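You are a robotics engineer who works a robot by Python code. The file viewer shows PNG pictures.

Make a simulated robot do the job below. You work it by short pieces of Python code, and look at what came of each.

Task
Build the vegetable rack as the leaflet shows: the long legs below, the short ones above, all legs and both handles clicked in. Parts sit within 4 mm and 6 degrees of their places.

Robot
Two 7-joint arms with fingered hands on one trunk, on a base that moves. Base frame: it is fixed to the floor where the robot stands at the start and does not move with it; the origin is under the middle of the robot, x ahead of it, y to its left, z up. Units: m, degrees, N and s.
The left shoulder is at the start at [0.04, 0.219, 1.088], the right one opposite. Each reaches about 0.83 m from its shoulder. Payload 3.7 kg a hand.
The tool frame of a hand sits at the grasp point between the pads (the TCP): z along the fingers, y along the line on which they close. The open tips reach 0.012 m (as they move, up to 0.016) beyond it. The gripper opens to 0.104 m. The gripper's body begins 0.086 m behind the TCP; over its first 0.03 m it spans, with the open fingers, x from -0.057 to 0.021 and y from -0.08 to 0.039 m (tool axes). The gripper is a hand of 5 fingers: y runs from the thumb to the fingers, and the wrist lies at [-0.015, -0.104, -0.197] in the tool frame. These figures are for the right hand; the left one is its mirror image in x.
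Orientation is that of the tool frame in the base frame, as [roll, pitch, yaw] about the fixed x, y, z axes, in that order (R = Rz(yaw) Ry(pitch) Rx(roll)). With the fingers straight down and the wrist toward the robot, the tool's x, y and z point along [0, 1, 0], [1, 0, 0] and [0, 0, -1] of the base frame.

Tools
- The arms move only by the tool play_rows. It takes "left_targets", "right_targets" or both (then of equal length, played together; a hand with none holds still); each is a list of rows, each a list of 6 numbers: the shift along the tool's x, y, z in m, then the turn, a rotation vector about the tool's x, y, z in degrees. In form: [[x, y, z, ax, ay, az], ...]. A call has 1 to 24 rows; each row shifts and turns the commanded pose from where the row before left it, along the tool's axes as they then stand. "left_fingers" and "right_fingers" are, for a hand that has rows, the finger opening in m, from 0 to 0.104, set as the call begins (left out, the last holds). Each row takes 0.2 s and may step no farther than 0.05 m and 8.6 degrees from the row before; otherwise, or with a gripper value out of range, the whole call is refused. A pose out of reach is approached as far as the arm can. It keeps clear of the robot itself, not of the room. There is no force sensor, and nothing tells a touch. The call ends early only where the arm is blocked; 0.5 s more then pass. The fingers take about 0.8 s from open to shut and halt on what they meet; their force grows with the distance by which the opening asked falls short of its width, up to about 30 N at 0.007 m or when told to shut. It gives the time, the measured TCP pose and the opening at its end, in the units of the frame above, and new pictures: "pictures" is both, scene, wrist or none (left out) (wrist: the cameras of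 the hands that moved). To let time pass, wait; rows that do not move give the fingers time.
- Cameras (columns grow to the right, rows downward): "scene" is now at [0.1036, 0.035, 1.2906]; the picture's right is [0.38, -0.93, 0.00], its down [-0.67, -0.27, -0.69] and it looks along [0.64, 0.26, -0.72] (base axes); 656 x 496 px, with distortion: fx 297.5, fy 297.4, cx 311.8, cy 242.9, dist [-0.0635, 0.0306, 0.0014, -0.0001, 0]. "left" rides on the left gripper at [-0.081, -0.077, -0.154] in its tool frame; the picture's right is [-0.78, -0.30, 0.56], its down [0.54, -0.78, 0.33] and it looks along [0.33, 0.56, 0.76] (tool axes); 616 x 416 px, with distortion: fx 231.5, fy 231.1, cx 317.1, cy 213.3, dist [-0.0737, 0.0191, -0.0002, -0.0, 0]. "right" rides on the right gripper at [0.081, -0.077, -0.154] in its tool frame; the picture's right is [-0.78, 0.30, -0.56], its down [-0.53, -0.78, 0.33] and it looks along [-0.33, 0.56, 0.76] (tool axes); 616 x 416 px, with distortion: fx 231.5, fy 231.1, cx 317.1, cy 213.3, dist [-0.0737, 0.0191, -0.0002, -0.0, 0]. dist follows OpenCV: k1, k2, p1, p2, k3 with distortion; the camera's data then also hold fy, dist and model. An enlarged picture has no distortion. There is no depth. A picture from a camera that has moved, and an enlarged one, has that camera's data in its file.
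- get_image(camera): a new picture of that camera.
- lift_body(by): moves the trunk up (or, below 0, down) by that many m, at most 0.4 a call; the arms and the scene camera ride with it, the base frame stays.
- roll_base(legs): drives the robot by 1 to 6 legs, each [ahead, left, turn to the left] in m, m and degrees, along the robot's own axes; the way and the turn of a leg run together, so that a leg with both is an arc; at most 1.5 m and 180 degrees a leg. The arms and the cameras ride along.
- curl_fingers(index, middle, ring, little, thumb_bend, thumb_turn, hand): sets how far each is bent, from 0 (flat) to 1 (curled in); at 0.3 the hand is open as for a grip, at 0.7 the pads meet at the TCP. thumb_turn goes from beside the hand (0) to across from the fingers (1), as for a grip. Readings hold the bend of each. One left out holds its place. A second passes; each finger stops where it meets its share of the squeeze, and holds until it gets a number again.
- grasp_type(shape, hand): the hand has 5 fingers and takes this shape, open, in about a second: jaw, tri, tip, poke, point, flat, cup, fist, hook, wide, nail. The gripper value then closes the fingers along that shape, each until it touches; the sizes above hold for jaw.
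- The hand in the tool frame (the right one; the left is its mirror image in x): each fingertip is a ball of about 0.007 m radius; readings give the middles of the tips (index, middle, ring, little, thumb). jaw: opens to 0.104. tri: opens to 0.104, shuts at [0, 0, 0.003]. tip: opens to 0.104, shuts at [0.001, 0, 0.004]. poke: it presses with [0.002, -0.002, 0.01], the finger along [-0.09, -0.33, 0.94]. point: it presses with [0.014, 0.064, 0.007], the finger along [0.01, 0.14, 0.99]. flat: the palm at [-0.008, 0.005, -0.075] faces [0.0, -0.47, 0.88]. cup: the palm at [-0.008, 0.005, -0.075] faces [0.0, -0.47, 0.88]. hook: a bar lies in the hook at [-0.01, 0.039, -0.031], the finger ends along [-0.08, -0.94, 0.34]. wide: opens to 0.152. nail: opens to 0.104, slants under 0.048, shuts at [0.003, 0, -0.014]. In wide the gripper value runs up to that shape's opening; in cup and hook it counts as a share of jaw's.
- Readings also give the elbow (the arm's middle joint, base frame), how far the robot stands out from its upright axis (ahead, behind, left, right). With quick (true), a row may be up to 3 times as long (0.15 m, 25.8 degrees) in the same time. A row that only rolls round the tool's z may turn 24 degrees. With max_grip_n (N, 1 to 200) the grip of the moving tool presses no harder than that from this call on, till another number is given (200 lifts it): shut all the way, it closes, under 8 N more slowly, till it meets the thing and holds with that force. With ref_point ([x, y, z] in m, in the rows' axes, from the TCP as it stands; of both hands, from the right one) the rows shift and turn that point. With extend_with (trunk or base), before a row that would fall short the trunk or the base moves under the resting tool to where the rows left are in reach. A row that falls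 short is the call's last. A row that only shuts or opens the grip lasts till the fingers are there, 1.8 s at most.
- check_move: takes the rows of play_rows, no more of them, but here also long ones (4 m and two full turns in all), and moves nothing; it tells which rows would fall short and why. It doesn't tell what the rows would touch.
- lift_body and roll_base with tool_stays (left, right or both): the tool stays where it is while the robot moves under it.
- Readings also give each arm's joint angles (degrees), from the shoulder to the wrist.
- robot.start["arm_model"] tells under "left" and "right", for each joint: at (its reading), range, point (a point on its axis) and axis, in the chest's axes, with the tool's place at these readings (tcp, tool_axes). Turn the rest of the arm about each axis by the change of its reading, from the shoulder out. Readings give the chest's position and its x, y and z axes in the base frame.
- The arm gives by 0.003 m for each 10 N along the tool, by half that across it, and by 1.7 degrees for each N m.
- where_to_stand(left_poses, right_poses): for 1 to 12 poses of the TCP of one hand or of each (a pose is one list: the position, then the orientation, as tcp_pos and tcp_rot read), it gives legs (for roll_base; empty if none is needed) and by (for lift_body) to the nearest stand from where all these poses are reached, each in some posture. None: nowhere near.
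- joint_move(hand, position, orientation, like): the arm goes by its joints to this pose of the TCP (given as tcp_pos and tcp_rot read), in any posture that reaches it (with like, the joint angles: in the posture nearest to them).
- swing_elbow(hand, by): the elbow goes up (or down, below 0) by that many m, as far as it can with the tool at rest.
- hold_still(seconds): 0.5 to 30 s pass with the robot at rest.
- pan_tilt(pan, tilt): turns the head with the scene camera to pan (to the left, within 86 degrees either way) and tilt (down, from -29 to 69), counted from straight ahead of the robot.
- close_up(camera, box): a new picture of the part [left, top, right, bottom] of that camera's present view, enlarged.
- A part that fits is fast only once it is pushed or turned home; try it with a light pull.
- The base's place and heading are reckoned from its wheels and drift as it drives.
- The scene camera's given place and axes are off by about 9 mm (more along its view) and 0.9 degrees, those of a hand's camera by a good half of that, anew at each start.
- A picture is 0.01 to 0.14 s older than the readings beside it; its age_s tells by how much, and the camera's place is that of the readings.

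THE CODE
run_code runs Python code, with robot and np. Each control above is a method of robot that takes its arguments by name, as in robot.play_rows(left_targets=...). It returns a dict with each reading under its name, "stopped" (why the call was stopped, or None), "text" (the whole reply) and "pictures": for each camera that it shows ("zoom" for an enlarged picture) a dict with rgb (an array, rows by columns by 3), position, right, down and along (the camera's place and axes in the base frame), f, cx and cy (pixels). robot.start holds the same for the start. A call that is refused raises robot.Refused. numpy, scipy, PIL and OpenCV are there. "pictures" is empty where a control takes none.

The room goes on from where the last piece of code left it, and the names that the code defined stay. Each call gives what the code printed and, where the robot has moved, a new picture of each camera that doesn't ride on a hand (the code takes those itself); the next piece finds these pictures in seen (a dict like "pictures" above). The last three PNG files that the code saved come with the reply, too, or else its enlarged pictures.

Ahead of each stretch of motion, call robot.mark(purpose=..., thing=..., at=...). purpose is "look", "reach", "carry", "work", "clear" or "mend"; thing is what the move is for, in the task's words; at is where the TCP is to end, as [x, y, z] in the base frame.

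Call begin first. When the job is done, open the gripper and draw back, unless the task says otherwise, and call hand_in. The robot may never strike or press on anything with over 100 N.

Request:
begin()

```text
The code runs in /workdir/runs/start0.
clock: 0.0
left_tcp_pos: [0.3891, 0.2922, 1.1811]
left_tcp_rot: [180.0, 0.2, 90.2]
left_gripper_width: 0.1034
left_shape: jaw
left_bend: [0.3, 0.3, 0.3, 0.3, 0.3, 0.97]
left_fingertips: [[-0.006, 0.0574, 0.0025], [0.0109, 0.0585, 0.0044], [0.028, 0.0603, -0.0003], [0.0429, 0.0569, -0.0196], [0.0004, -0.0587, 0.0025]]
left_joint angles: [-0.3, 126.1, 37.5, 108.4, 115.3, -76.5, 37.8]
left_elbow: [0.0592, 0.4668, 1.2835]
right_tcp_pos: [0.3524, -0.0766, 1.1783]
right_tcp_rot: [-180.0, 0.0, 90.0]
right_gripper_width: 0.1034
right_shape: jaw
right_bend: [0.3, 0.3, 0.3, 0.3, 0.3, 0.97]
right_fingertips: [[0.0058, 0.0589, 0.0031], [-0.0114, 0.0593, 0.0038], [-0.0289, 0.0595, -0.0005], [-0.0431, 0.0572, -0.0183], [0.0003, -0.059, 0.0023]]
right_joint angles: [126.0, 30.0, -68.0, 111.4, -82.7, 110.3, -97.4]
right_elbow: [0.2671, -0.3599, 1.2634]
trunk travel left (down, up): [-0.325, 0.146]
robot x, y, heading: [0.0012, 0.0021, 0.1]
stands out: [0.464, 0.387, 0.549, 0.431]
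chest position: [0.0007, 0.0011, 1.0881]
chest axes: [[1.0, 0.0, -0.0006], [0.0, 1.0, -0.0009], [0.0006, 0.0009, 1.0]]
head pan, tilt: [22.2, 45.9]
at 0 s; pictures: scene
```

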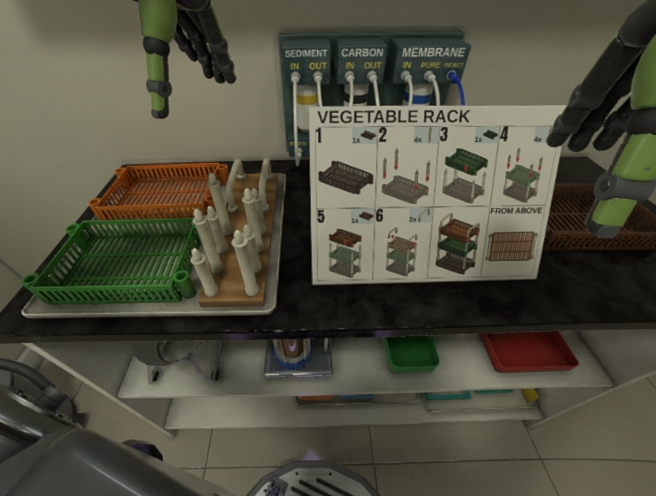

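```python
import numpy as np, cv2, json
from PIL import Image
print(robot.start.keys())
print({k:v for k,v in robot.start['pictures']['scene'].items() if k!='rgb'})
print(json.dumps(robot.start['arm_model'],default=str))
def save(p,name,s=1):
    im=Image.fromarray(np.asarray(p['rgb']).astype(np.uint8))
    if s!=1: im=im.resize((int(im.width*s),int(im.height*s)),Image.LANCZOS)
    im.save(name)
def zoom(cam,box,name):
    r=robot.close_up(camera=cam,box=box); p=r['pictures']['zoom']; save(p,name); return p
z1=zoom('scene',[305,100,440,200],'z1.png')
z2=zoom('scene',[420,100,565,200],'z2.png')
z3=zoom('scene',[305,195,440,295],'z3.png')
print(z1['rgb'].shape,{k:v for k,v in z1.items() if k!='rgb'})
```

```text
dict_keys(['stopped', 'text', 'clock', 'left_tcp_pos', 'left_tcp_rot', 'left_gripper_width', 'left_shape', 'left_bend', 'left_fingertips', 'left_joint angles', 'left_elbow', 'right_tcp_pos', 'right_tcp_rot', 'right_gripper_width', 'right_shape', 'right_bend', 'right_fingertips', 'right_joint angles', 'right_elbow', 'trunk travel left (down, up)', 'robot x, y, heading', 'stands out', 'chest position', 'chest axes', 'head pan, tilt', 'pictures', 'arm_model'])
{'position': array([0.1036, 0.035 , 1.2906]), 'right': array([ 3.777e-01, -9.259e-01,  6.000e-04]), 'down': array([-0.6656, -0.272 , -0.695 ]), 'along': array([ 0.6437,  0.262 , -0.719 ]), 'f': 297.5, 'cx': 311.8, 'cy': 242.9, 'fy': 297.4, 'dist': array([-0.0635,  0.0306,  0.0014, -0.0001,  0.    ]), 'model': 'radial', 'age_s': 0.029}
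{"left": {"at": [-0.29, 126.14, 37.46, 108.44, 115.34, -76.46, 37.85], "range": [[-66.0, 170.0], [-23.0, 147.0], [-147.0, 147.0], [2.0, 144.0], [-164.0, 164.0], [-115.0, 115.0], [-172.0, 172.0]], "point": [[0.0394, 0.1496, 0.0008], [0.0394, 0.2181, 0.0008], [0.0396, 0.2949, 0.057], [0.0561, 0.4669, 0.1979], [0.1319, 0.4241, 0.238], [0.282, 0.3055, 0.2928], [0.3152, 0.3055, 0.2489]], "axis": [[0.0, -1.0, -0.0009], [1.0, 0.0, -0.0044], [-0.0026, -0.807, -0.5906], [0.6054, 0.4688, -0.6433], [-0.7543, 0.596, -0.2755], [-0.4889, -0.7899, -0.3703], [-0.6026, -0.0011, 0.798]], "slides": [false, false, false, false, false, false, false], "tcp": [0.3867, 0.2907, 0.0957], "tool_axes": [[-0.001, 1.0, 0.0007], [1.0, 0.001, 0.001], [0.001, 0.0007, -1.0]]}, "right": {"at": [125.95, 29.96, -67.98, 111.36, -82.68, 110.3, -97.42], "range": [[-66.0, 170.0], [-23.0, 147.0], [-147.0, 147.0], [2.0, 144.0], [-164.0, 164.0], [-115.0, 115.0], [-172.0, 172.0]], "point": [[0.0394, -0.1516, 0.0005], [0.0394, -0.2202, 0.0004], [0.1061, -0.2677, 0.0488], [0.2648, -0.3626, 0.1733], [0.2685, -0.279, 0.2199], [0.2463, -0.0939, 0.2898], [0.2794, -0.0939, 0.2459]], "axis": [[0.0, -1.0, -0.0009], [0.5876, 0.0008, -0.8091], [0.701, -0.4998, 0.5086], [-0.6962, -0.3255, 0.6398], [-0.1117, 0.9296, 0.3513], [-0.792, 0.1303, -0.5965], [0.6017, 0.001, -0.7987]], "slides": [false, false, false, false, false, false, false], "tcp": [0.3507, -0.0787, 0.0926], "tool_axes": [[0.0003, 1.0, 0.0014], [1.0, -0.0003, -0.0002], [-0.0002, 0.0014, -1.0]]}}
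(502, 656, 3) {'position': array([0.1036, 0.035 , 1.2906]), 'right': array([ 3.777e-01, -9.259e-01,  6.000e-04]), 'down': array([-0.6656, -0.272 , -0.695 ]), 'along': array([ 0.6437,  0.262 , -0.719 ]), 'f': 1412.2, 'cx': 32.6, 'cy': 700.6, 'age_s': 0.029}
at 0 s; pictures: z1.png, z2.png, z3.png
```

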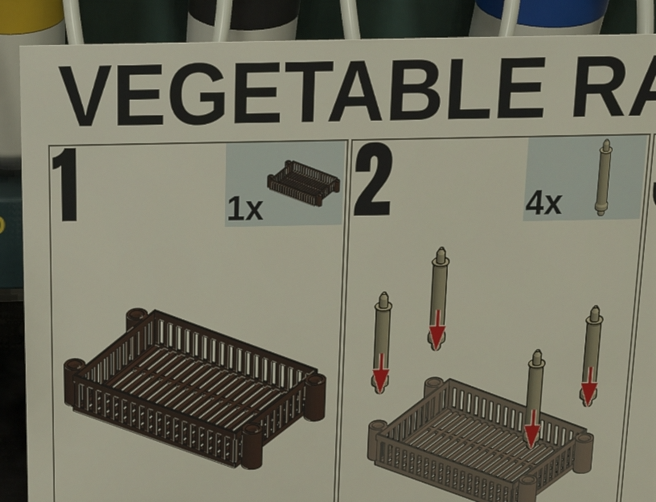

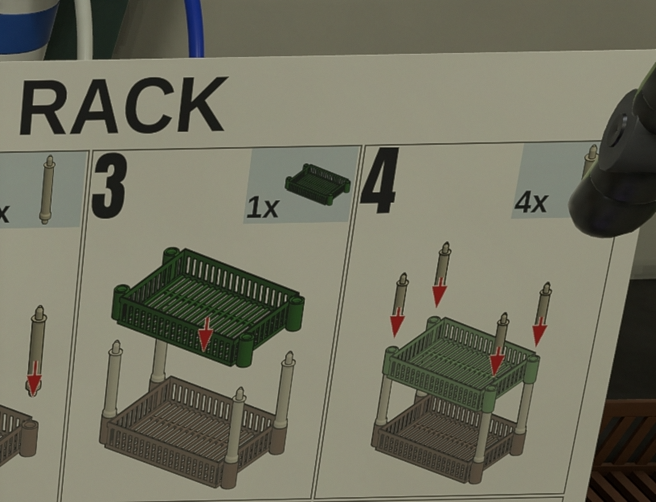

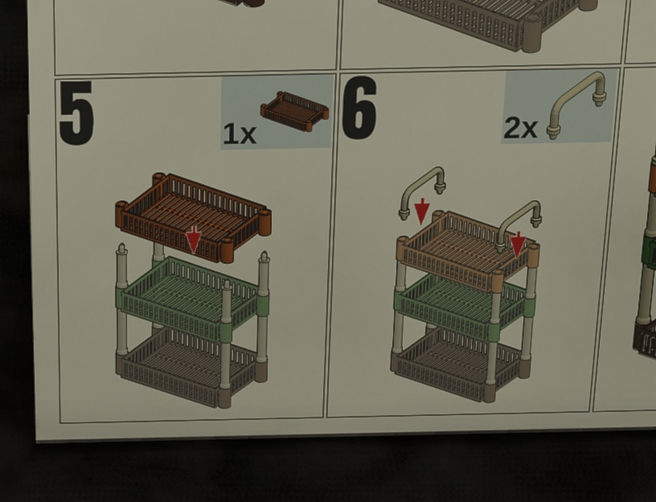

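```python
z1=zoom('scene',[425,195,555,290],'z1.png')
z2=zoom('scene',[165,145,305,315],'z2.png')
z3=zoom('scene',[10,150,240,325],'z3.png')
```

```text
at 0 s; pictures: z1.png, z2.png, z3.png
```

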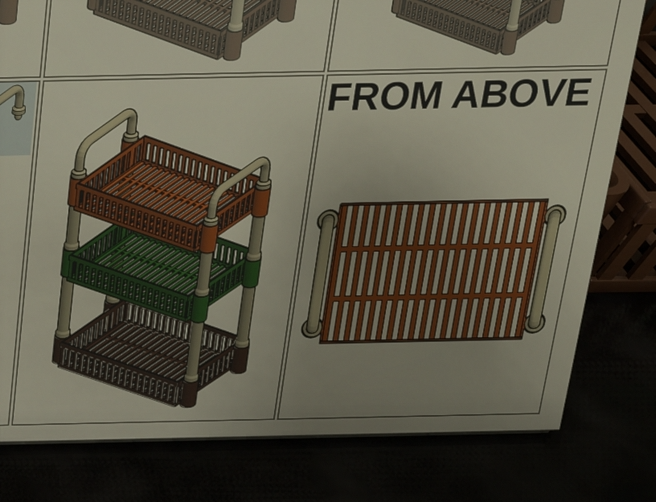

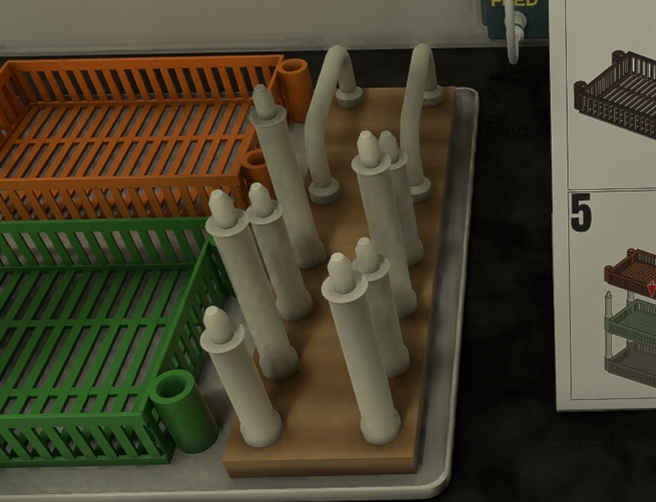

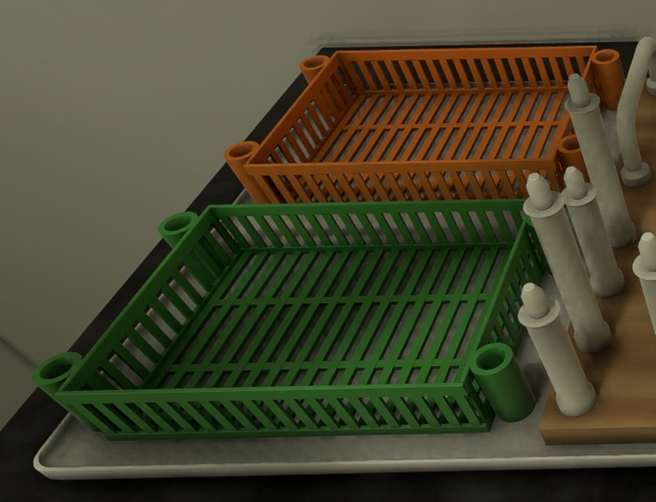

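```python
z1=zoom('scene',[520,160,656,270],'z1.png')
pl=robot.get_image(camera='left')['pictures']['left']; save(pl,'z2.png',1.5)
pr=robot.get_image(camera='right')['pictures']['right']; save(pr,'z3.png',1.5)
for p in (pl,pr): print({k:v for k,v in p.items() if k!='rgb'})
```

```text
{'position': array([0.3102, 0.2124, 1.3348]), 'right': array([-0.2963, -0.777 , -0.5554]), 'down': array([-0.7772,  0.5341, -0.3328]), 'along': array([ 0.5552,  0.3331, -0.7621]), 'f': 231.5, 'cx': 317.1, 'cy': 213.3, 'fy': 231.1, 'dist': array([-0.0737,  0.0191, -0.0002, -0.    ,  0.    ]), 'model': 'radial', 'age_s': 0.043}
{'position': array([0.2751, 0.0059, 1.3328]), 'right': array([ 0.2982, -0.7761,  0.5557]), 'down': array([-0.7766, -0.5357, -0.3314]), 'along': array([ 0.5548, -0.3328, -0.7625]), 'f': 231.5, 'cx': 317.1, 'cy': 213.3, 'fy': 231.1, 'dist': array([-0.0737,  0.0191, -0.0002, -0.    ,  0.    ]), 'model': 'radial', 'age_s': 0.035}
at 0 s; pictures: z1.png, z2.png, z3.png
```

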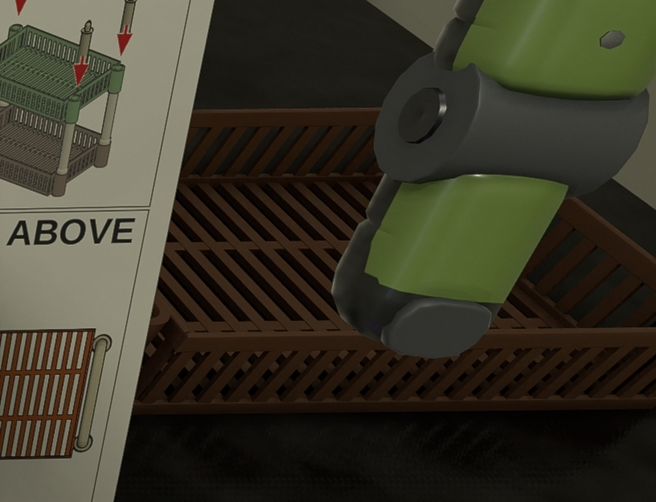

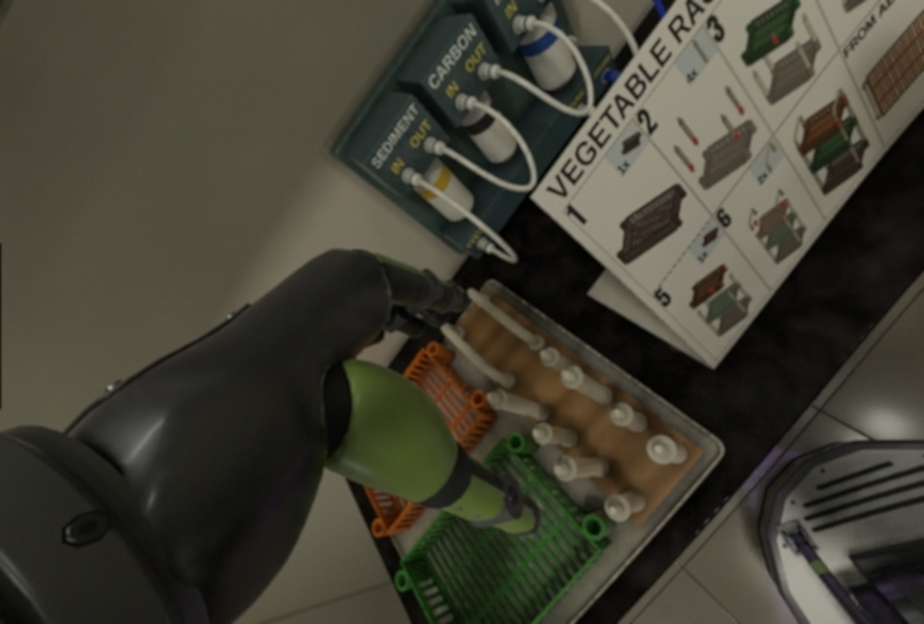

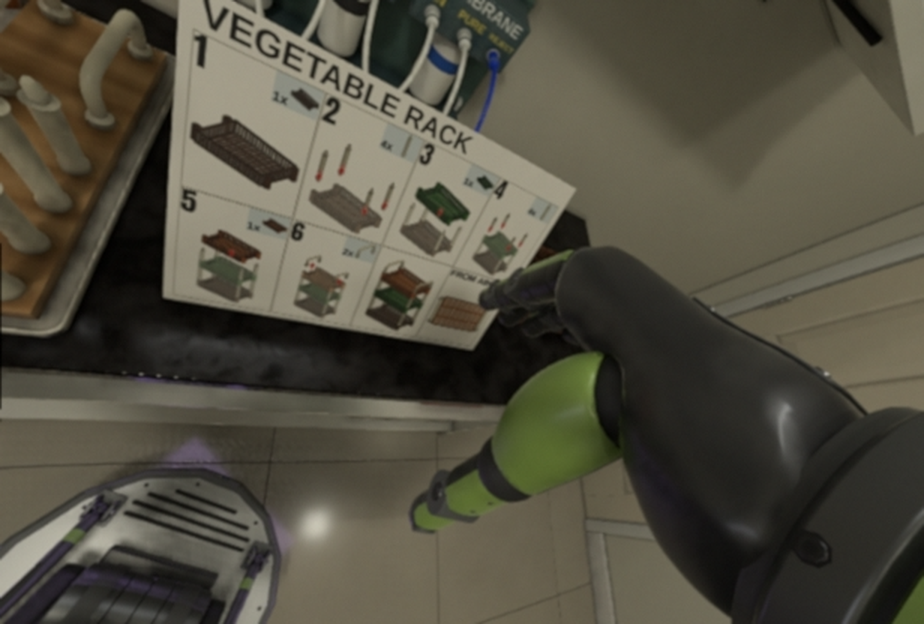

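```python
from scipy.spatial.transform import Rotation as Rot
from scipy.optimize import least_squares
np.set_printoptions(precision=4,suppress=True,linewidth=160)
def Kof(p): return np.array([[p['f'],0,p['cx']],[0,p.get('fy',p['f']),p['cy']],[0,0,1.]])
def Rof(p):
    M=np.array([p['right'],p['down'],p['along']],float).T
    u,s,vt=np.linalg.svd(M); return u@vt
def ray(p,uv):
    d=p.get('dist',None)
    if d is None: d=np.zeros(5)
    n=cv2.undistortPointsIter(np.array([[uv]],float),Kof(p),np.array(d,float),None,None,(cv2.TERM_CRITERIA_COUNT,50,1e-10))[0,0]
    v=Rof(p)@np.array([n[0],n[1],1.]); return np.array(p['position'],float),v/np.linalg.norm(v)
def proj(p,X):
    X=np.atleast_2d(np.array(X,float)); c=(X-np.array(p['position']))@Rof(p)
    d=p.get('dist',None)
    if d is None: d=np.zeros(5)
    uv,_=cv2.projectPoints(c,np.zeros(3),np.zeros(3),Kof(p),np.array(d,float)); return uv[:,0]
def onz(p,uv,z):
    o,v=ray(p,uv); return o+v*(z-o[2])/v[2]
def tri(obs):
    A=np.zeros((3,3));b=np.zeros(3);rs=[ray(p,uv) for p,uv in obs]
    for o,v in rs:
        M=np.eye(3)-np.outer(v,v);A+=M;b+=M@o
    X=np.linalg.solve(A,b)
    return X,[round(float(np.linalg.norm(np.cross(X-o,v))),4) for o,v in rs]
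s0=robot.start['pictures']['scene']; pl0=pl; pr0=pr
print('leaflet BL',tri([(s0,(312,284)),(pl0,(715/1.5,368/1.5)),(pr0,(164/1.5,298/1.5))]))
print('leaflet TL',tri([(s0,(310,106)),(pl0,(531/1.5,196/1.5))]))
print('leaflet TR',tri([(s0,(566,104)),(pr0,(576/1.5,190/1.5))]))
print('leaflet BR',tri([(s0,(537,279)),(pr0,(472/1.5,349/1.5))]))
S0legs=zoom('scene',[165,145,305,315],'z1.png')
L0legs=zoom('left',[280,175,490,370],'z2.png')
R0legs=zoom('right',[0,0,130,230],'z3.png')
```

```text
leaflet BL (array([0.396 , 0.1584, 0.8658]), [0.0072, 0.0049, 0.0083])
leaflet TL (array([0.5534, 0.2189, 1.1064]), [0.0028, 0.0028])
leaflet TR (array([ 0.7152, -0.1632,  1.1111]), [0.0018, 0.0018])
leaflet BR (array([ 0.5648, -0.2225,  0.8569]), [0.0073, 0.0073])
at 0 s; pictures: z1.png, z2.png, z3.png
```

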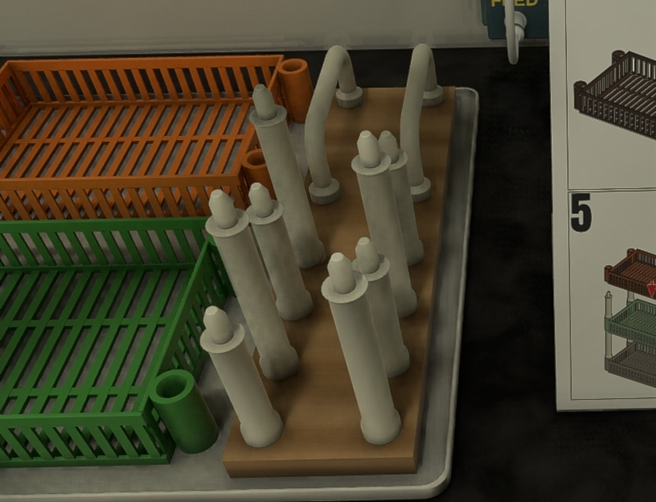

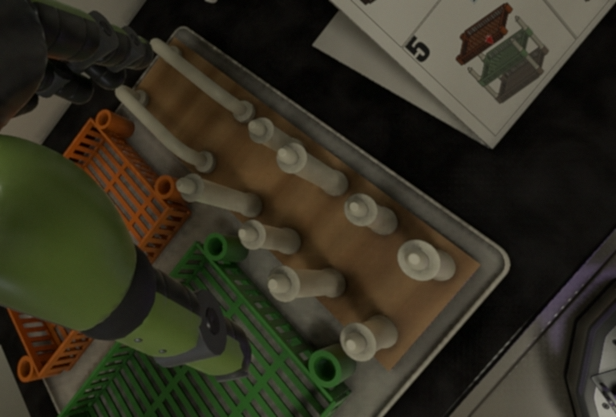

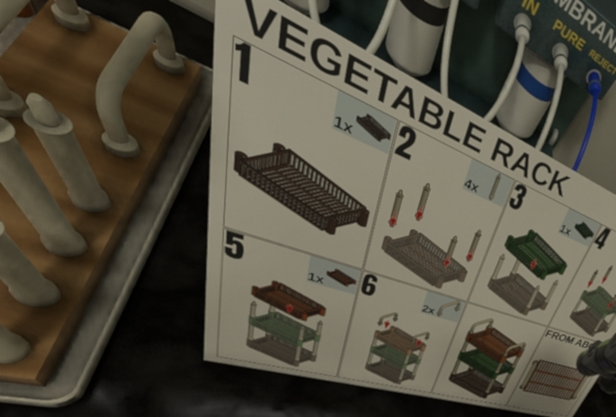

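```python
robot.mark(purpose='look',thing='brown basket and the room around it',at=[0.3524,-0.0766,1.1783])
r=robot.pan_tilt(pan=-32,tilt=38)
s1=r['pictures']['scene']; print({k:v for k,v in s1.items() if k!='rgb'})
save(s1,'z1.png',1.5)
```

```text
{'position': array([ 0.1025, -0.0499,  1.3037]), 'right': array([-0.5291, -0.8486,  0.0011]), 'down': array([-0.5221,  0.3246, -0.7887]), 'along': array([ 0.6689, -0.4179, -0.6148]), 'f': 297.5, 'cx': 311.8, 'cy': 242.9, 'fy': 297.4, 'dist': array([-0.0635,  0.0306,  0.0014, -0.0001,  0.    ]), 'model': 'radial', 'age_s': 0.055}
at 2 s; pictures: scene, z1.png
```

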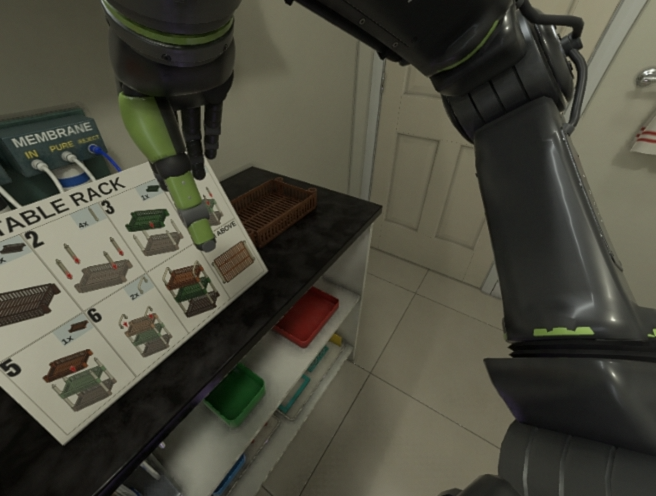

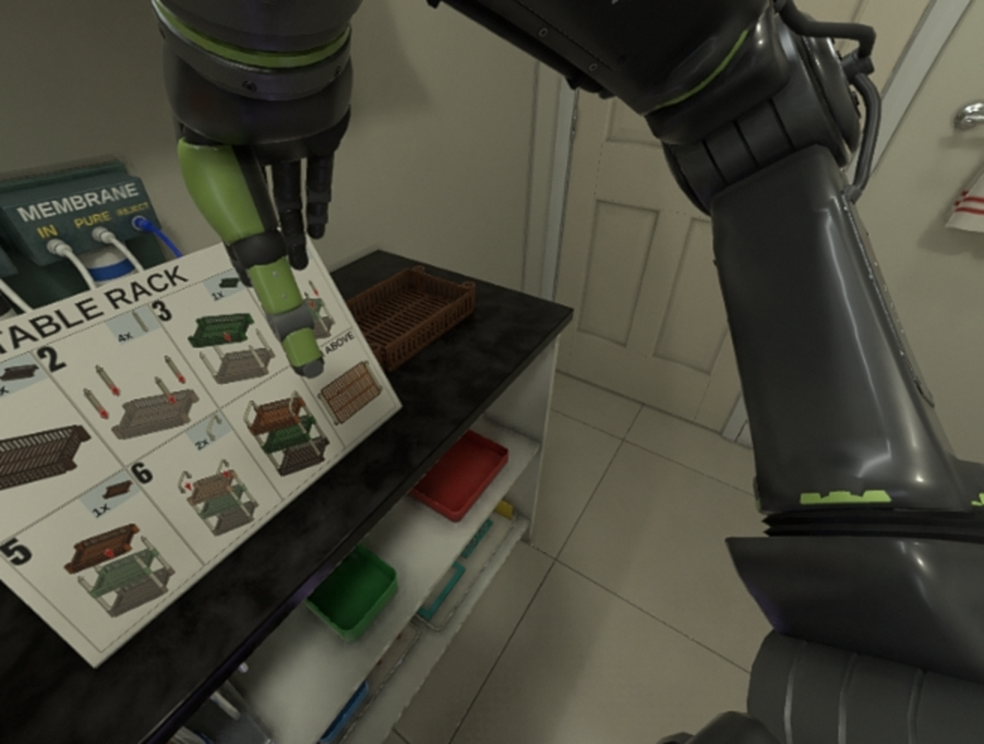

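```python
S1b=zoom('scene',[215,160,345,260],'z1.png')
ZC=0.855
a=onz(s0,(0,335),ZC); b=onz(s0,(655,321),ZC); c=onz(s1,(381,205),ZC); d=onz(s1,(253,167),ZC)
print(a,b,c,d, np.degrees(np.arctan2(b[0]-a[0],a[1]-b[1])),np.degrees(np.arctan2(c[0]-a[0],a[1]-c[1])))
TH=np.radians(23.)
def uv(X):
    X=np.array(X);return np.array([X[0]*np.cos(TH)+X[1]*np.sin(TH),-X[0]*np.sin(TH)+X[1]*np.cos(TH),X[2]])
for X in (a,b,c,d): print(uv(X))
print('back left',uv(onz(s0,(122,163),ZC)))
tipsS={'R1':(340,257),'R2':(364,240),'R3':(366,134),'R4':(387,134),'L1':(215,310),'L2':(219,193),'L3':(258,186),'L4':(260,88)}
tipsL={'R1':(413,259),'R2':(354,208),'R3':(284,153),'R4':(254,127),'L1':(350,345),'L2':(275,284),'L3':(243,233),'L4':(182,183)}
for k in tipsS:
    X,e=tri([(S0legs,tipsS[k]),(L0legs,tipsL[k])]);print(k,X,uv(X),e)
print('green socket FR',tri([(S0legs,(174,385)),(L0legs,(326,369))]))
print('orange socket BR',tri([(S0legs,(292,65)),(L0legs,(106,119))]))
print('orange socket FR',tri([(S0legs,(258,158)),(L0legs,(166,188))]))
print('board FR top',tri([(S0legs,(416,456)),(L0legs,(478,263))]))
```

```text
[0.1148 0.5799 0.855 ] [ 0.5435 -0.4025  0.855 ] [ 0.6374 -0.6247  0.855 ] [ 1.0915 -0.4118  0.855 ] 23.575199515286627 23.45318531106292
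[0.3323 0.4889 0.855 ]
[ 0.343  -0.5829  0.855 ]
[ 0.3427 -0.8241  0.855 ]
[ 0.8438 -0.8056  0.855 ]
back left [0.8546 0.5213 0.855 ]
R1 [0.3387 0.2435 1.0057] [0.4069 0.0918 1.0057] [0.0021, 0.0021]
R2 [0.3856 0.2646 0.9694] [0.4584 0.0928 0.9694] [0.0017, 0.0017]
R3 [0.4342 0.2853 1.0022] [0.5111 0.0929 1.0022] [0.0007, 0.0007]
R4 [0.4826 0.3064 0.964 ] [0.5639 0.0935 0.964 ] [0.0014, 0.0014]
L1 [0.3109 0.3095 0.9693] [0.4071 0.1634 0.9693] [0.0037, 0.0037]
L2 [0.3576 0.3297 1.0039] [0.458  0.1638 1.0039] [0.0028, 0.0028]
L3 [0.4073 0.3526 0.964 ] [0.5127 0.1654 0.964 ] [0.0027, 0.0027]
L4 [0.4567 0.375  0.9969] [0.5669 0.1667 0.9969] [0.0011, 0.0011]
green socket FR (array([0.3013, 0.3559, 0.8964]), [0.0038, 0.0038])
orange socket BR (array([0.6436, 0.509 , 0.8766]), [0.0006, 0.0006])
orange socket FR (array([0.5108, 0.45  , 0.8838]), [0.0023, 0.0023])
board FR top (array([0.3301, 0.2163, 0.8628]), [0.002, 0.002])
at 2 s; pictures: z1.png
```

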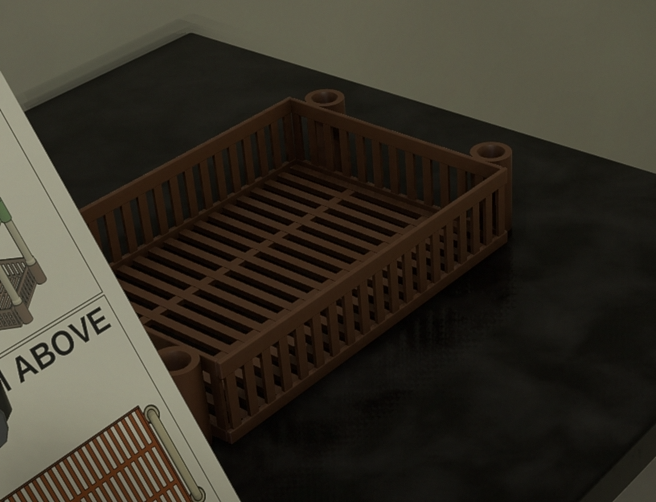

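```python
for z in (0.89,0.90):
    print(z,[uv(onz(S1b,q,z)) for q in [(325,98),(491,150),(176,359),(218,360),(505,167),(292,98)]])
print('bottom',[uv(onz(S1b,q,0.845)) for q in [(231,442),(507,240)]])
print('leaflet BR',uv(onz(s1,(268,272),0.85)),uv(onz(s0,(537,279),0.85)), uv(tri([(s1,(268,272)),(s0,(537,279)),(pr0,(472/1.5,349/1.5))])[0]))
Z3=zoom('scene',[215,160,345,260],'z1.png')
for nm,q in dict(gFL=(28,277),gBL=(72,228),gFR=(182,275),oFL=(96,203),oBL=(121,171),oBR=(226,168),oFR=(220,199)).items():
    print(nm,uv(onz(s0,q,0.895)))
print('base front',onz(s0,(310,462),0.2),onz(s0,(310,462),0.3),tri([(s0,(310,462)),(pr0,(225/1.5,472/1.5))]))
import inspect
print([m for m in dir(robot) if not m.startswith('_')])
print(robot.start['text'])
```

```text
0.89 [array([ 0.6508, -0.7288,  0.89  ]), array([ 0.5255, -0.7322,  0.89  ]), array([ 0.5274, -0.4712,  0.89  ]), array([ 0.5103, -0.4822,  0.89  ]), array([ 0.5068, -0.7197,  0.89  ]), array([ 0.6678, -0.7168,  0.89  ])]
0.9 [array([ 0.6368, -0.7132,  0.9   ]), array([ 0.5146, -0.7166,  0.9   ]), array([ 0.5164, -0.4619,  0.9   ]), array([ 0.4998, -0.4726,  0.9   ]), array([ 0.4963, -0.7044,  0.9   ]), array([ 0.6534, -0.7016,  0.9   ])]
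bottom [array([ 0.5044, -0.478 ,  0.845 ]), array([ 0.5015, -0.7148,  0.845 ])]
leaflet BR [ 0.4278 -0.4216  0.85  ] [ 0.4348 -0.4394  0.85  ] [ 0.4353 -0.4294  0.848 ]
gFL [0.4176 0.474  0.895 ]
gBL [0.5402 0.4663 0.895 ]
gFR [0.419  0.2067 0.895 ]
oFL [0.6202 0.4574 0.895 ]
oBL [0.7479 0.4582 0.895 ]
oBR [0.7524 0.1948 0.895 ]
oFR [0.6271 0.1839 0.895 ]
base front [0.2259 0.09   0.2   ] [0.2147 0.0849 0.3   ] (array([0.2385, 0.0513, 0.2022]), [0.0406, 0.0406])
['Refused', 'start']
clock: 0.0
left_tcp_pos: [0.3891, 0.2922, 1.1811]
left_tcp_rot: [180.0, 0.2, 90.2]
left_gripper_width: 0.1034
left_shape: jaw
left_bend: [0.3, 0.3, 0.3, 0.3, 0.3, 0.97]
left_fingertips: [[-0.006, 0.0574, 0.0025], [0.0109, 0.0585, 0.0044], [0.028, 0.0603, -0.0003], [0.0429, 0.0569, -0.0196], [0.0004, -0.0587, 0.0025]]
left_joint angles: [-0.3, 126.1, 37.5, 108.4, 115.3, -76.5, 37.8]
left_elbow: [0.0592, 0.4668, 1.2835]
right_tcp_pos: [0.3524, -0.0766, 1.1783]
right_tcp_rot: [-180.0, 0.0, 90.0]
right_gripper_width: 0.1034
right_shape: jaw
right_bend: [0.3, 0.3, 0.3, 0.3, 0.3, 0.97]
right_fingertips: [[0.0058, 0.0589, 0.0031], [-0.0114, 0.0593, 0.0038], [-0.0289, 0.0595, -0.0005], [-0.0431, 0.0572, -0.0183], [0.0003, -0.059, 0.0023]]
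right_joint angles: [126.0, 30.0, -68.0, 111.4, -82.7, 110.3, -97.4]
right_elbow: [0.2671, -0.3599, 1.2634]
trunk travel left (down, up): [-0.325, 0.146]
robot x, y, heading: [0.0012, 0.0021, 0.1]
stands out: [0.464, 0.387, 0.549, 0.431]
chest position: [0.0007, 0.0011, 1.0881]
chest axes: [[1.0, 0.0, -0.0006], [0.0, 1.0, -0.0009], [0.0006, 0.0009, 1.0]]
head pan, tilt: [22.2, 45.9]
at 2 s; pictures: z1.png
```

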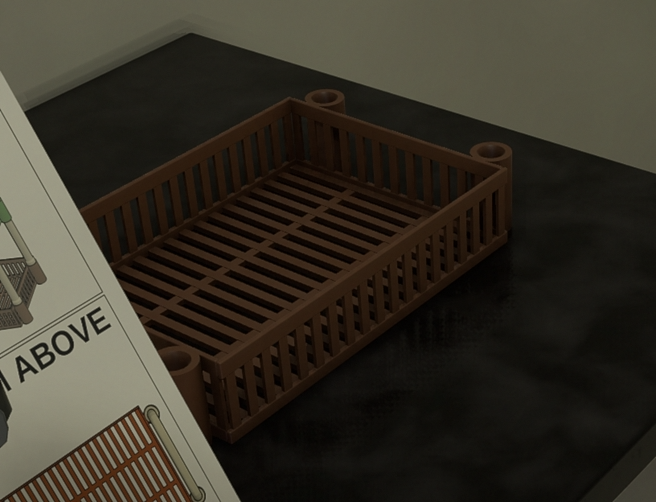

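```python
import pickle
PICS={}
STATION=0
def grab(cam,box,key=None,name=None):
    r=robot.close_up(camera=cam,box=[int(b) for b in box]); p=dict(r['pictures']['zoom']); p['cam']=cam; p['st']=STATION
    p['rd']={k:v for k,v in r.items() if k not in('pictures','text')}
    if key: PICS[key]=p
    if name: save(p,name)
    return p
for k,p,c in (('s0',s0,'scene'),('s1',s1,'scene'),('pl0',pl0,'left'),('pr0',pr0,'right'),('S0legs',S0legs,'scene'),('L0legs',L0legs,'left'),('R0legs',R0legs,'right'),('S1b',S1b,'scene')):
    p=dict(p);p['cam']=c;p['st']=0;PICS[k]=p
p=grab('scene',[0,160,275,450],'S1leaf')
p=grab('left',[350,0,616,250],'L0leaf')
p=grab('right',[105,0,390,240],'R0leaf')
print(p['rd'].keys())
p=grab('right',[0,0,115,90],'R0h',name='z1.png')
p=grab('left',[370,260,475,350],'L0s',name='z2.png')
p=grab('right',[130,70,260,170],name='z3.png')
```

```text
dict_keys(['stopped', '1.62 times; it has an f, cx and cy of its own'])
at 2 s; pictures: z1.png, z2.png, z3.png
```

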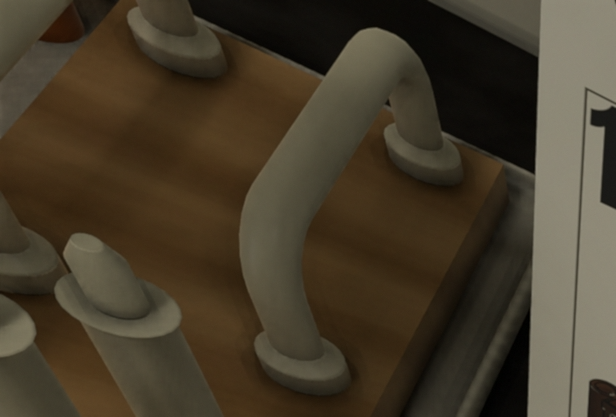

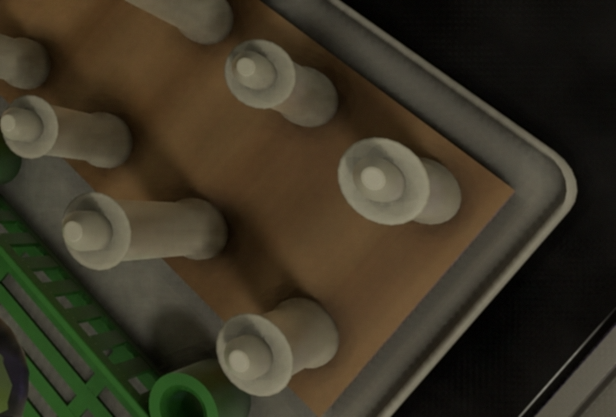

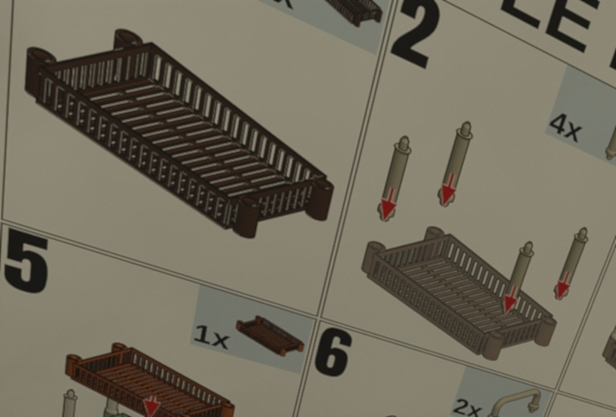

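```python
AM=robot.start['arm_model']
def fk(hand,q):
    m=AM[hand]; R=np.eye(3); t=np.zeros(3); pts=[]
    for i in range(7):
        ax=np.array(m['axis'][i]);ax=ax/np.linalg.norm(ax);p=np.array(m['point'][i])
        pts.append(R@p+t)
        Ri=Rot.from_rotvec(ax*np.radians(q[i]-m['at'][i])).as_matrix()
        t=R@(p-Ri@p)+t; R=R@Ri
    return R@np.array(m['tcp'])+t, R@np.array(m['tool_axes']).T, pts
def Rdown(yaw):  # yaw 0: fingers down, tool y along +x of the frame
    return Rot.from_euler('xyz',[180,0,90+yaw],degrees=True).as_matrix()
def ik(hand,P,R,q0=None,w=2e-4):
    m=AM[hand]; lo=np.array(m['range'])[:,0]+2; hi=np.array(m['range'])[:,1]-2
    q0=np.clip(np.array(m['at'] if q0 is None else q0,float),lo+.1,hi-.1)
    def f(q):
        p,r,_=fk(hand,q); return np.r_[(p-P),0.2*Rot.from_matrix(r@R.T).as_rotvec(),w*np.radians(q-q0)]
    s=least_squares(f,q0,bounds=(lo,hi)); return s.x,np.linalg.norm(s.fun[:6])
def test(hand,stand,P,yaw,zc=1.228,q0=None):
    Pc=np.array([P[0]-stand[0],P[1]-stand[1],P[2]-zc]); q,e=ik(hand,Pc,Rdown(yaw),q0)
    el=fk(hand,q)[2][3]+[stand[0],stand[1],zc]
    print(hand,P,yaw,'err %.4f'%e,np.round(q),'elbow',np.round(el,2)); return q
for st in [(0.04,0.0)]:
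    test('left',st,(0.458,0.164,0.97),0);test('left',st,(0.567,0.166,0.97),0)
    test('right',st,(0.407,0.092,0.97),20);test('right',st,(0.511,0.092,0.97),20);test('right',st,(0.511,0.092,1.10),20);test('right',st,(0.564,0.092,0.935),30)
st=(0.05,-0.57)
for z in (0.99,1.17):
    test('right',st,(0.645,-0.467,z),20);test('right',st,(0.645,-0.727,z),0);test('left',st,(0.52,-0.467,z),-55);test('left',st,(0.52,-0.727,z),-40); test('left',st,(0.645,-0.467,z),-10)
test('right',st,(0.583,-0.727,1.28),90);test('left',st,(0.583,-0.467,1.28),-90)
print([uv(onz(s1,q,0)) for q in [(372,247),(500,298),(355,362)]])
```

```text
left (0.458, 0.164, 0.97) 0 err 0.0000 [-64. 137.  45. 132.  44. -61. 106.] elbow [0.3  0.42 1.32]
left (0.567, 0.166, 0.97) 0 err 0.0044 [-64. 145.  43. 109.  55. -45.  93.] elbow [0.33 0.39 1.33]
right (0.407, 0.092, 0.97) 20 err 0.0000 [  88.    6. -101.  116. -134.   83.  -84.] elbow [ 0.4  -0.24  1.22]
right (0.511, 0.092, 0.97) 20 err 0.0000 [  88.    8.  -99.   97. -130.   71. -101.] elbow [ 0.4  -0.25  1.21]
right (0.511, 0.092, 1.1) 20 err 0.0000 [ 101.    9.  -89.   97. -114.   78. -108.] elbow [ 0.39 -0.25  1.29]
right (0.564, 0.092, 0.935) 30 err 0.0000 [  83.    9.  -99.   84. -127.   56. -121.] elbow [ 0.39 -0.25  1.19]
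right (0.645, -0.467, 0.99) 20 err 0.0000 [  89.   -0.  -96.   64. -118.   59. -126.] elbow [ 0.41 -0.77  1.22]
right (0.645, -0.727, 0.99) 0 err 0.0000 [  88.   37.  -95.   91. -124.   64. -117.] elbow [ 0.35 -0.97  1.22]
left (0.52, -0.467, 0.99) -55 err 0.0000 [-61. 143.  43. 109.  99. -20.   8.] elbow [ 0.33 -0.17  1.34]
left (0.52, -0.727, 0.99) -40 err 0.1777 [-64. 145.  57. 122.  48. -22.  78.] elbow [ 0.34 -0.18  1.34]
left (0.645, -0.467, 0.99) -10 err 0.0540 [-64. 145.  47. 101.  63. -32.  75.] elbow [ 0.34 -0.18  1.33]
right (0.645, -0.467, 1.17) 20 err 0.0000 [ 104.   -2.  -86.   57. -104.   73. -138.] elbow [ 0.4  -0.76  1.31]
right (0.645, -0.727, 1.17) 0 err 0.0000 [ 104.   35.  -85.   86. -108.   80. -128.] elbow [ 0.35 -0.96  1.3 ]
left (0.52, -0.467, 1.17) -55 err 0.0000 [-46. 139.  57. 104. 124. -46.  -5.] elbow [ 0.28 -0.16  1.4 ]
left (0.52, -0.727, 1.17) -40 err 0.1378 [-64. 145.  79. 116.  77. -35.  56.] elbow [ 0.33 -0.19  1.34]
left (0.645, -0.467, 1.17) -10 err 0.0225 [-64. 145.  76.  90.  83. -61.  50.] elbow [ 0.33 -0.19  1.34]
right (0.583, -0.727, 1.28) 90 err 0.1554 [  88.   31.  -37.   94.  -90.  103. -170.] elbow [ 0.37 -0.94  1.24]
left (0.583, -0.467, 1.28) -90 err 0.0332 [-64. 145.  90.  69. 134. -80. -48.] elbow [ 0.33 -0.19  1.35]
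[array([ 0.6616, -1.6611,  0.    ]), array([-0.1711, -1.6625,  0.    ]), array([ 0.3395, -0.8222,  0.    ])]
at 2 s; pictures: none, as the robot has not moved
```

```python
qN=[80,30,-90,100,-120,70,-110]; qF=[80,30,-90,100,60,-70,70]
for nm,q0 in (('N',qN),('F',qF)):
    print(nm)
    st=(0.04,0.0)
    test('left',st,(0.458,0.164,0.97),0,q0=q0);test('left',st,(0.567,0.166,0.97),0,q0=q0)
    test('left',st,(0.68,0.166,0.93),-80,q0=q0)
    test('right',st,(0.407,0.092,0.97),20,q0=q0)
    st=(0.05,-0.57)
    for z in (0.99,1.17):
        test('left',st,(0.52,-0.467,z),-55,q0=q0);test('left',st,(0.52,-0.727,z),-40,q0=q0); test('left',st,(0.645,-0.467,z),-10,q0=q0);test('right',st,(0.645,-0.467,z),20,q0=q0)
    test('right',st,(0.583,-0.727,1.28),90,q0=q0);test('left',st,(0.583,-0.467,1.28),-90,q0=q0)
    test('right',st,(0.583,-0.727,1.05),90,q0=q0);test('left',st,(0.583,-0.467,1.05),-90,q0=q0)
    test('right',st,(0.583,-0.727,1.28),-90,q0=q0)
for h in ('left','right'):
    p,R,pts=fk(h,AM[h]['at']); print(np.linalg.norm(pts[3]-pts[1]),np.linalg.norm(pts[5]-pts[3]),R.T@(pts[5]-p),R.T@(pts[6]-p),R.T@np.array(AM[h]['axis'][6]))
```

```text
N
left (0.458, 0.164, 0.97) 0 err 0.0000 [  79.   54.  -92.  132. -139.   81.  -97.] elbow [0.28 0.46 1.19]
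left (0.567, 0.166, 0.97) 0 err 0.0000 [  82.   46.  -91.  108. -132.   70. -109.] elbow [0.31 0.43 1.2 ]
left (0.68, 0.166, 0.93) -80 err 0.0461 [  79.   10. -145.    4. -162.  -78. -100.] elbow [0.38 0.26 1.15]
right (0.407, 0.092, 0.97) 20 err 0.0000 [  81.    7.  -95.  116. -137.   88.  -90.] elbow [ 0.39 -0.24  1.18]
left (0.52, -0.467, 0.99) -55 err 0.0000 [ 102.   46. -114.  109.  -93.   36. -170.] elbow [ 0.32 -0.14  1.27]
left (0.52, -0.727, 0.99) -40 err 0.0000 [  85.    2.  -92.   88. -124.   63. -127.] elbow [ 0.41 -0.36  1.2 ]
left (0.645, -0.467, 0.99) -10 err 0.0000 [  85.   32.  -90.   89. -124.   63. -125.] elbow [ 0.37 -0.2   1.2 ]
right (0.645, -0.467, 0.99) 20 err 0.0000 [  85.    0.  -91.   64. -122.   62. -128.] elbow [ 0.41 -0.77  1.2 ]
left (0.52, -0.467, 1.17) -55 err 0.0072 [  89.   42.  -62.  105.  -90.   80. -170.] elbow [ 0.34 -0.15  1.23]
left (0.52, -0.727, 1.17) -40 err 0.0000 [ 101.    1.  -78.   82. -106.   77. -136.] elbow [ 0.4  -0.37  1.29]
left (0.645, -0.467, 1.17) -10 err 0.0000 [ 101.   29.  -80.   83. -108.   79. -136.] elbow [ 0.37 -0.21  1.28]
right (0.645, -0.467, 1.17) 20 err 0.0000 [ 101.   -3.  -80.   57. -109.   76. -139.] elbow [ 0.4  -0.76  1.29]
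right (0.583, -0.727, 1.28) 90 err 0.1554 [  88.   31.  -37.   94.  -90.  103. -170.] elbow [ 0.37 -0.94  1.24]
left (0.583, -0.467, 1.28) -90 err 0.1421 [  93.   30.  -47.   94.  -90.   94. -170.] elbow [ 0.37 -0.21  1.26]
right (0.583, -0.727, 1.05) 90 err 0.1145 [ 128.   37. -145.  113. -107.   10. -170.] elbow [ 0.31 -0.97  1.37]
left (0.583, -0.467, 1.05) -90 err 0.1028 [ 128.   29. -145.  110. -101.    6. -170.] elbow [ 0.32 -0.21  1.39]
right (0.583, -0.727, 1.28) -90 err 0.0000 [ 135.    1. -133.   52.  -64.  113.  -63.] elbow [ 0.32 -0.78  1.44]
F
left (0.458, 0.164, 0.97) 0 err 0.0000 [ 79.  54. -92. 132.  41. -81.  83.] elbow [0.28 0.46 1.19]
left (0.567, 0.166, 0.97) 0 err 0.0000 [ 82.  46. -91. 108.  48. -70.  71.] elbow [0.31 0.43 1.2 ]
left (0.68, 0.166, 0.93) -80 err 0.0000 [ 75.  13. -58.  19.  95. -78. -82.] elbow [0.38 0.27 1.16]
right (0.407, 0.092, 0.97) 20 err 0.0000 [ 81.   7. -95. 116.  43. -88.  90.] elbow [ 0.39 -0.24  1.18]
left (0.52, -0.467, 0.99) -55 err 0.0000 [ 79.  48. -84. 109.  78. -53.   7.] elbow [ 0.31 -0.13  1.19]
left (0.52, -0.727, 0.99) -40 err 0.0000 [ 85.   2. -92.  88.  56. -63.  53.] elbow [ 0.41 -0.36  1.2 ]
left (0.645, -0.467, 0.99) -10 err 0.0000 [ 85.  32. -90.  89.  56. -63.  55.] elbow [ 0.37 -0.2   1.2 ]
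right (0.645, -0.467, 0.99) 20 err 0.0000 [ 85.   0. -91.  64.  58. -62.  52.] elbow [ 0.41 -0.77  1.2 ]
left (0.52, -0.467, 1.17) -55 err 0.0000 [ 92.  44. -66. 104.  93. -78.   7.] elbow [ 0.33 -0.15  1.24]
left (0.52, -0.727, 1.17) -40 err 0.0000 [101.   1. -78.  82.  74. -77.  44.] elbow [ 0.4  -0.37  1.29]
left (0.645, -0.467, 1.17) -10 err 0.0000 [101.  29. -80.  83.  72. -79.  44.] elbow [ 0.37 -0.21  1.28]
right (0.645, -0.467, 1.17) 20 err 0.0000 [101.  -3. -80.  57.  71. -76.  41.] elbow [ 0.4  -0.76  1.29]
right (0.583, -0.727, 1.28) 90 err 0.0000 [ 101.   24.  -51.   51.  104. -109.  -49.] elbow [ 0.38 -0.9   1.3 ]
left (0.583, -0.467, 1.28) -90 err 0.0000 [ 101.   19.  -52.   52.  103. -105.  -45.] elbow [ 0.39 -0.26  1.3 ]
right (0.583, -0.727, 1.05) 90 err 0.0000 [ 74.  36. -58.  74. 102. -86. -54.] elbow [ 0.35 -0.96  1.17]
left (0.583, -0.467, 1.05) -90 err 0.0000 [ 75.  31. -60.  75. 100. -83. -49.] elbow [ 0.36 -0.2   1.17]
right (0.583, -0.727, 1.28) -90 err 0.0000 [ 135.    1. -133.   53.  116. -113.  117.] elbow [ 0.32 -0.78  1.44]
0.31785018483556055 0.29340548733791605 [ 0.015  -0.1045 -0.1972] [ 0.015  -0.0713 -0.1533] [ 0.0001 -0.6018 -0.7986]
0.3177693031115497 0.29345219372156683 [-0.015  -0.1044 -0.1972] [-0.015  -0.0713 -0.1533] [0.0001 0.6019 0.7986]
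at 2 s; pictures: none, as the robot has not moved
```

```python
qa=np.array(AM['left']['at']); qb=test('left',(0.02,0.0),(0.44,0.19,1.12),0,q0=qF)
for s in np.linspace(0,1,9):
    q=qa+(qb-qa)*s;p,R,pts=fk('left',q);print(np.round(s,2),p+[0.02,0,1.228],R[:,2],np.round(pts[3],2))
B1=grab('right',[0,290,210,416],name='z1.png')
B2=grab('left',[490,270,616,416],name='z2.png')
save(s0,'z3.png',1.5)
```

```text
left (0.44, 0.19, 1.12) 0 err 0.0000 [ 98.  58. -79. 131.  70. -89.  72.] elbow [0.24 0.48 1.26]
0.0 [0.4067 0.2907 1.3237] [ 0.001   0.0007 -1.    ] [0.06 0.47 0.2 ]
0.12 [0.3947 0.3551 1.2969] [ 0.017  -0.084  -0.9963] [0.03 0.5  0.16]
0.25 [0.3877 0.3892 1.2557] [ 0.0181 -0.1787 -0.9837] [0.01 0.52 0.11]
0.38 [0.3908 0.3922 1.2105] [ 0.0028 -0.2619 -0.9651] [0.02 0.53 0.06]
0.5 [0.4027 0.3682 1.1713] [-0.0269 -0.3129 -0.9494] [0.05 0.54 0.02]
0.62 [0.4178 0.3258 1.1436] [-0.0605 -0.3158 -0.9469] [ 0.09  0.53 -0.01]
0.75 [0.4302 0.2752 1.128 ] [-0.0797 -0.2624 -0.9617] [ 0.14  0.52 -0.01]
0.88 [0.4372 0.2269 1.1212] [-0.0641 -0.1538 -0.986 ] [ 0.18  0.5  -0.  ]
1.0 [0.44 0.19 1.12] [ 0. -0. -1.] [0.22 0.48 0.03]
at 2 s; pictures: z1.png, z2.png, z3.png
```

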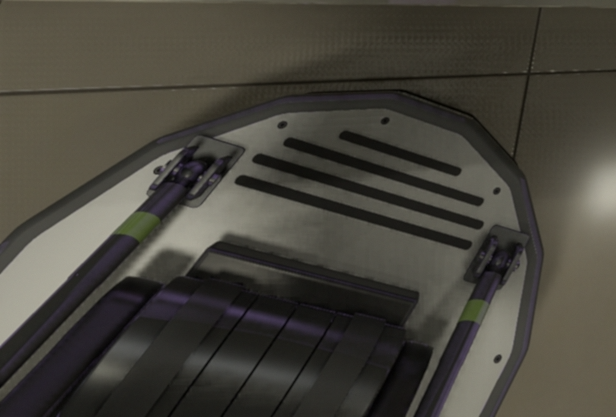

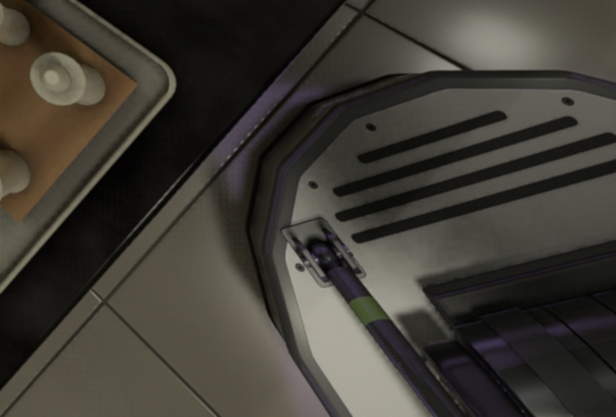

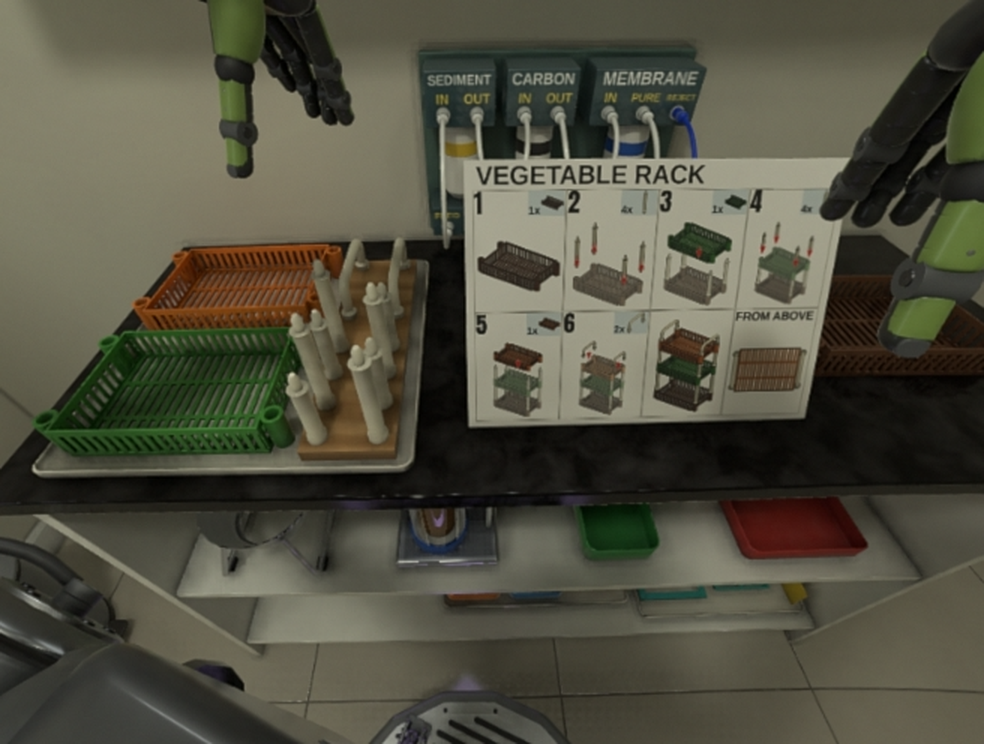

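```python
a,e=tri([(B1,(385,120)),(B2,(313,185)),(s0,(445/1.5,711/1.5))]);print(a,e)
b,e=tri([(B1,(497,190)),(B2,(370,127)),(s0,(493/1.5,710/1.5))]);print(b,e)
print([onz(B1,q,a[2]-0.02) for q in [(465,112),(400,90),(520,165),(150,142),(0,245),(540,260)]])
print('panel feet',uv(onz(s0,(262/1.5,654/1.5),0)),uv(onz(s0,(790/1.5,641/1.5),0)))
print('mid shelf R',uv(tri([(s0,(918/1.5,577/1.5)),(s1,(360,298))])[0]),'low shelf R',uv(tri([(s0,(812/1.5,627/1.5)),(s1,(352,350))])[0]))
```

```text
[0.1873 0.0957 0.1209] [0.0433, 0.0222, 0.0254]
[ 0.2075 -0.0065  0.359 ] [0.095, 0.0619, 0.0358]
[array([ 0.2406, -0.029 ,  0.1009]), array([0.2384, 0.0629, 0.1009]), array([ 0.2021, -0.1385,  0.1009]), array([0.1027, 0.2582, 0.1009]), array([-0.0166,  0.299 ,  0.1009]), array([ 0.1024, -0.2344,  0.1009])]
panel feet [0.3521 0.5045 0.    ] [ 0.3591 -0.8405  0.    ]
mid shelf R [ 0.3169 -0.688   0.5984] low shelf R [ 0.2977 -0.6384  0.3898]
at 2 s; pictures: none, as the robot has not moved
```

```python
a,e=tri([(B1,(385,120)),(B2,(370,127)),(s0,(445/1.5,711/1.5))]);print(a,e)
b,e=tri([(B1,(497,190)),(B2,(568,102)),(s0,(493/1.5,710/1.5))]);print(b,e)
a,e=tri([(B1,(282,125)),(B2,(313,185)),(s0,(445/1.5,711/1.5))]);print(a,e)
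b,e=tri([(B1,(385,120)),(B2,(370,127)),(s0,(493/1.5,710/1.5))]);print(b,e)
print([onz(B1,q,b[2]-0.02) for q in [(465,112),(400,90),(520,165),(150,142),(0,245),(540,260)]])
```

```text
[0.2056 0.0666 0.3409] [0.0226, 0.0292, 0.0499]
[ 0.2049 -0.0222  0.5864] [0.0531, 0.0213, 0.0585]
[0.1806 0.1229 0.2685] [0.0135, 0.008, 0.0128]
[0.2156 0.0383 0.2724] [0.0115, 0.0078, 0.0099]
[array([ 0.2449, -0.0247,  0.2524]), array([0.243 , 0.0559, 0.2524]), array([ 0.2111, -0.1208,  0.2524]), array([0.1239, 0.2271, 0.2524]), array([0.0193, 0.2629, 0.2524]), array([ 0.1237, -0.2048,  0.2524])]
at 2 s; pictures: none, as the robot has not moved
```

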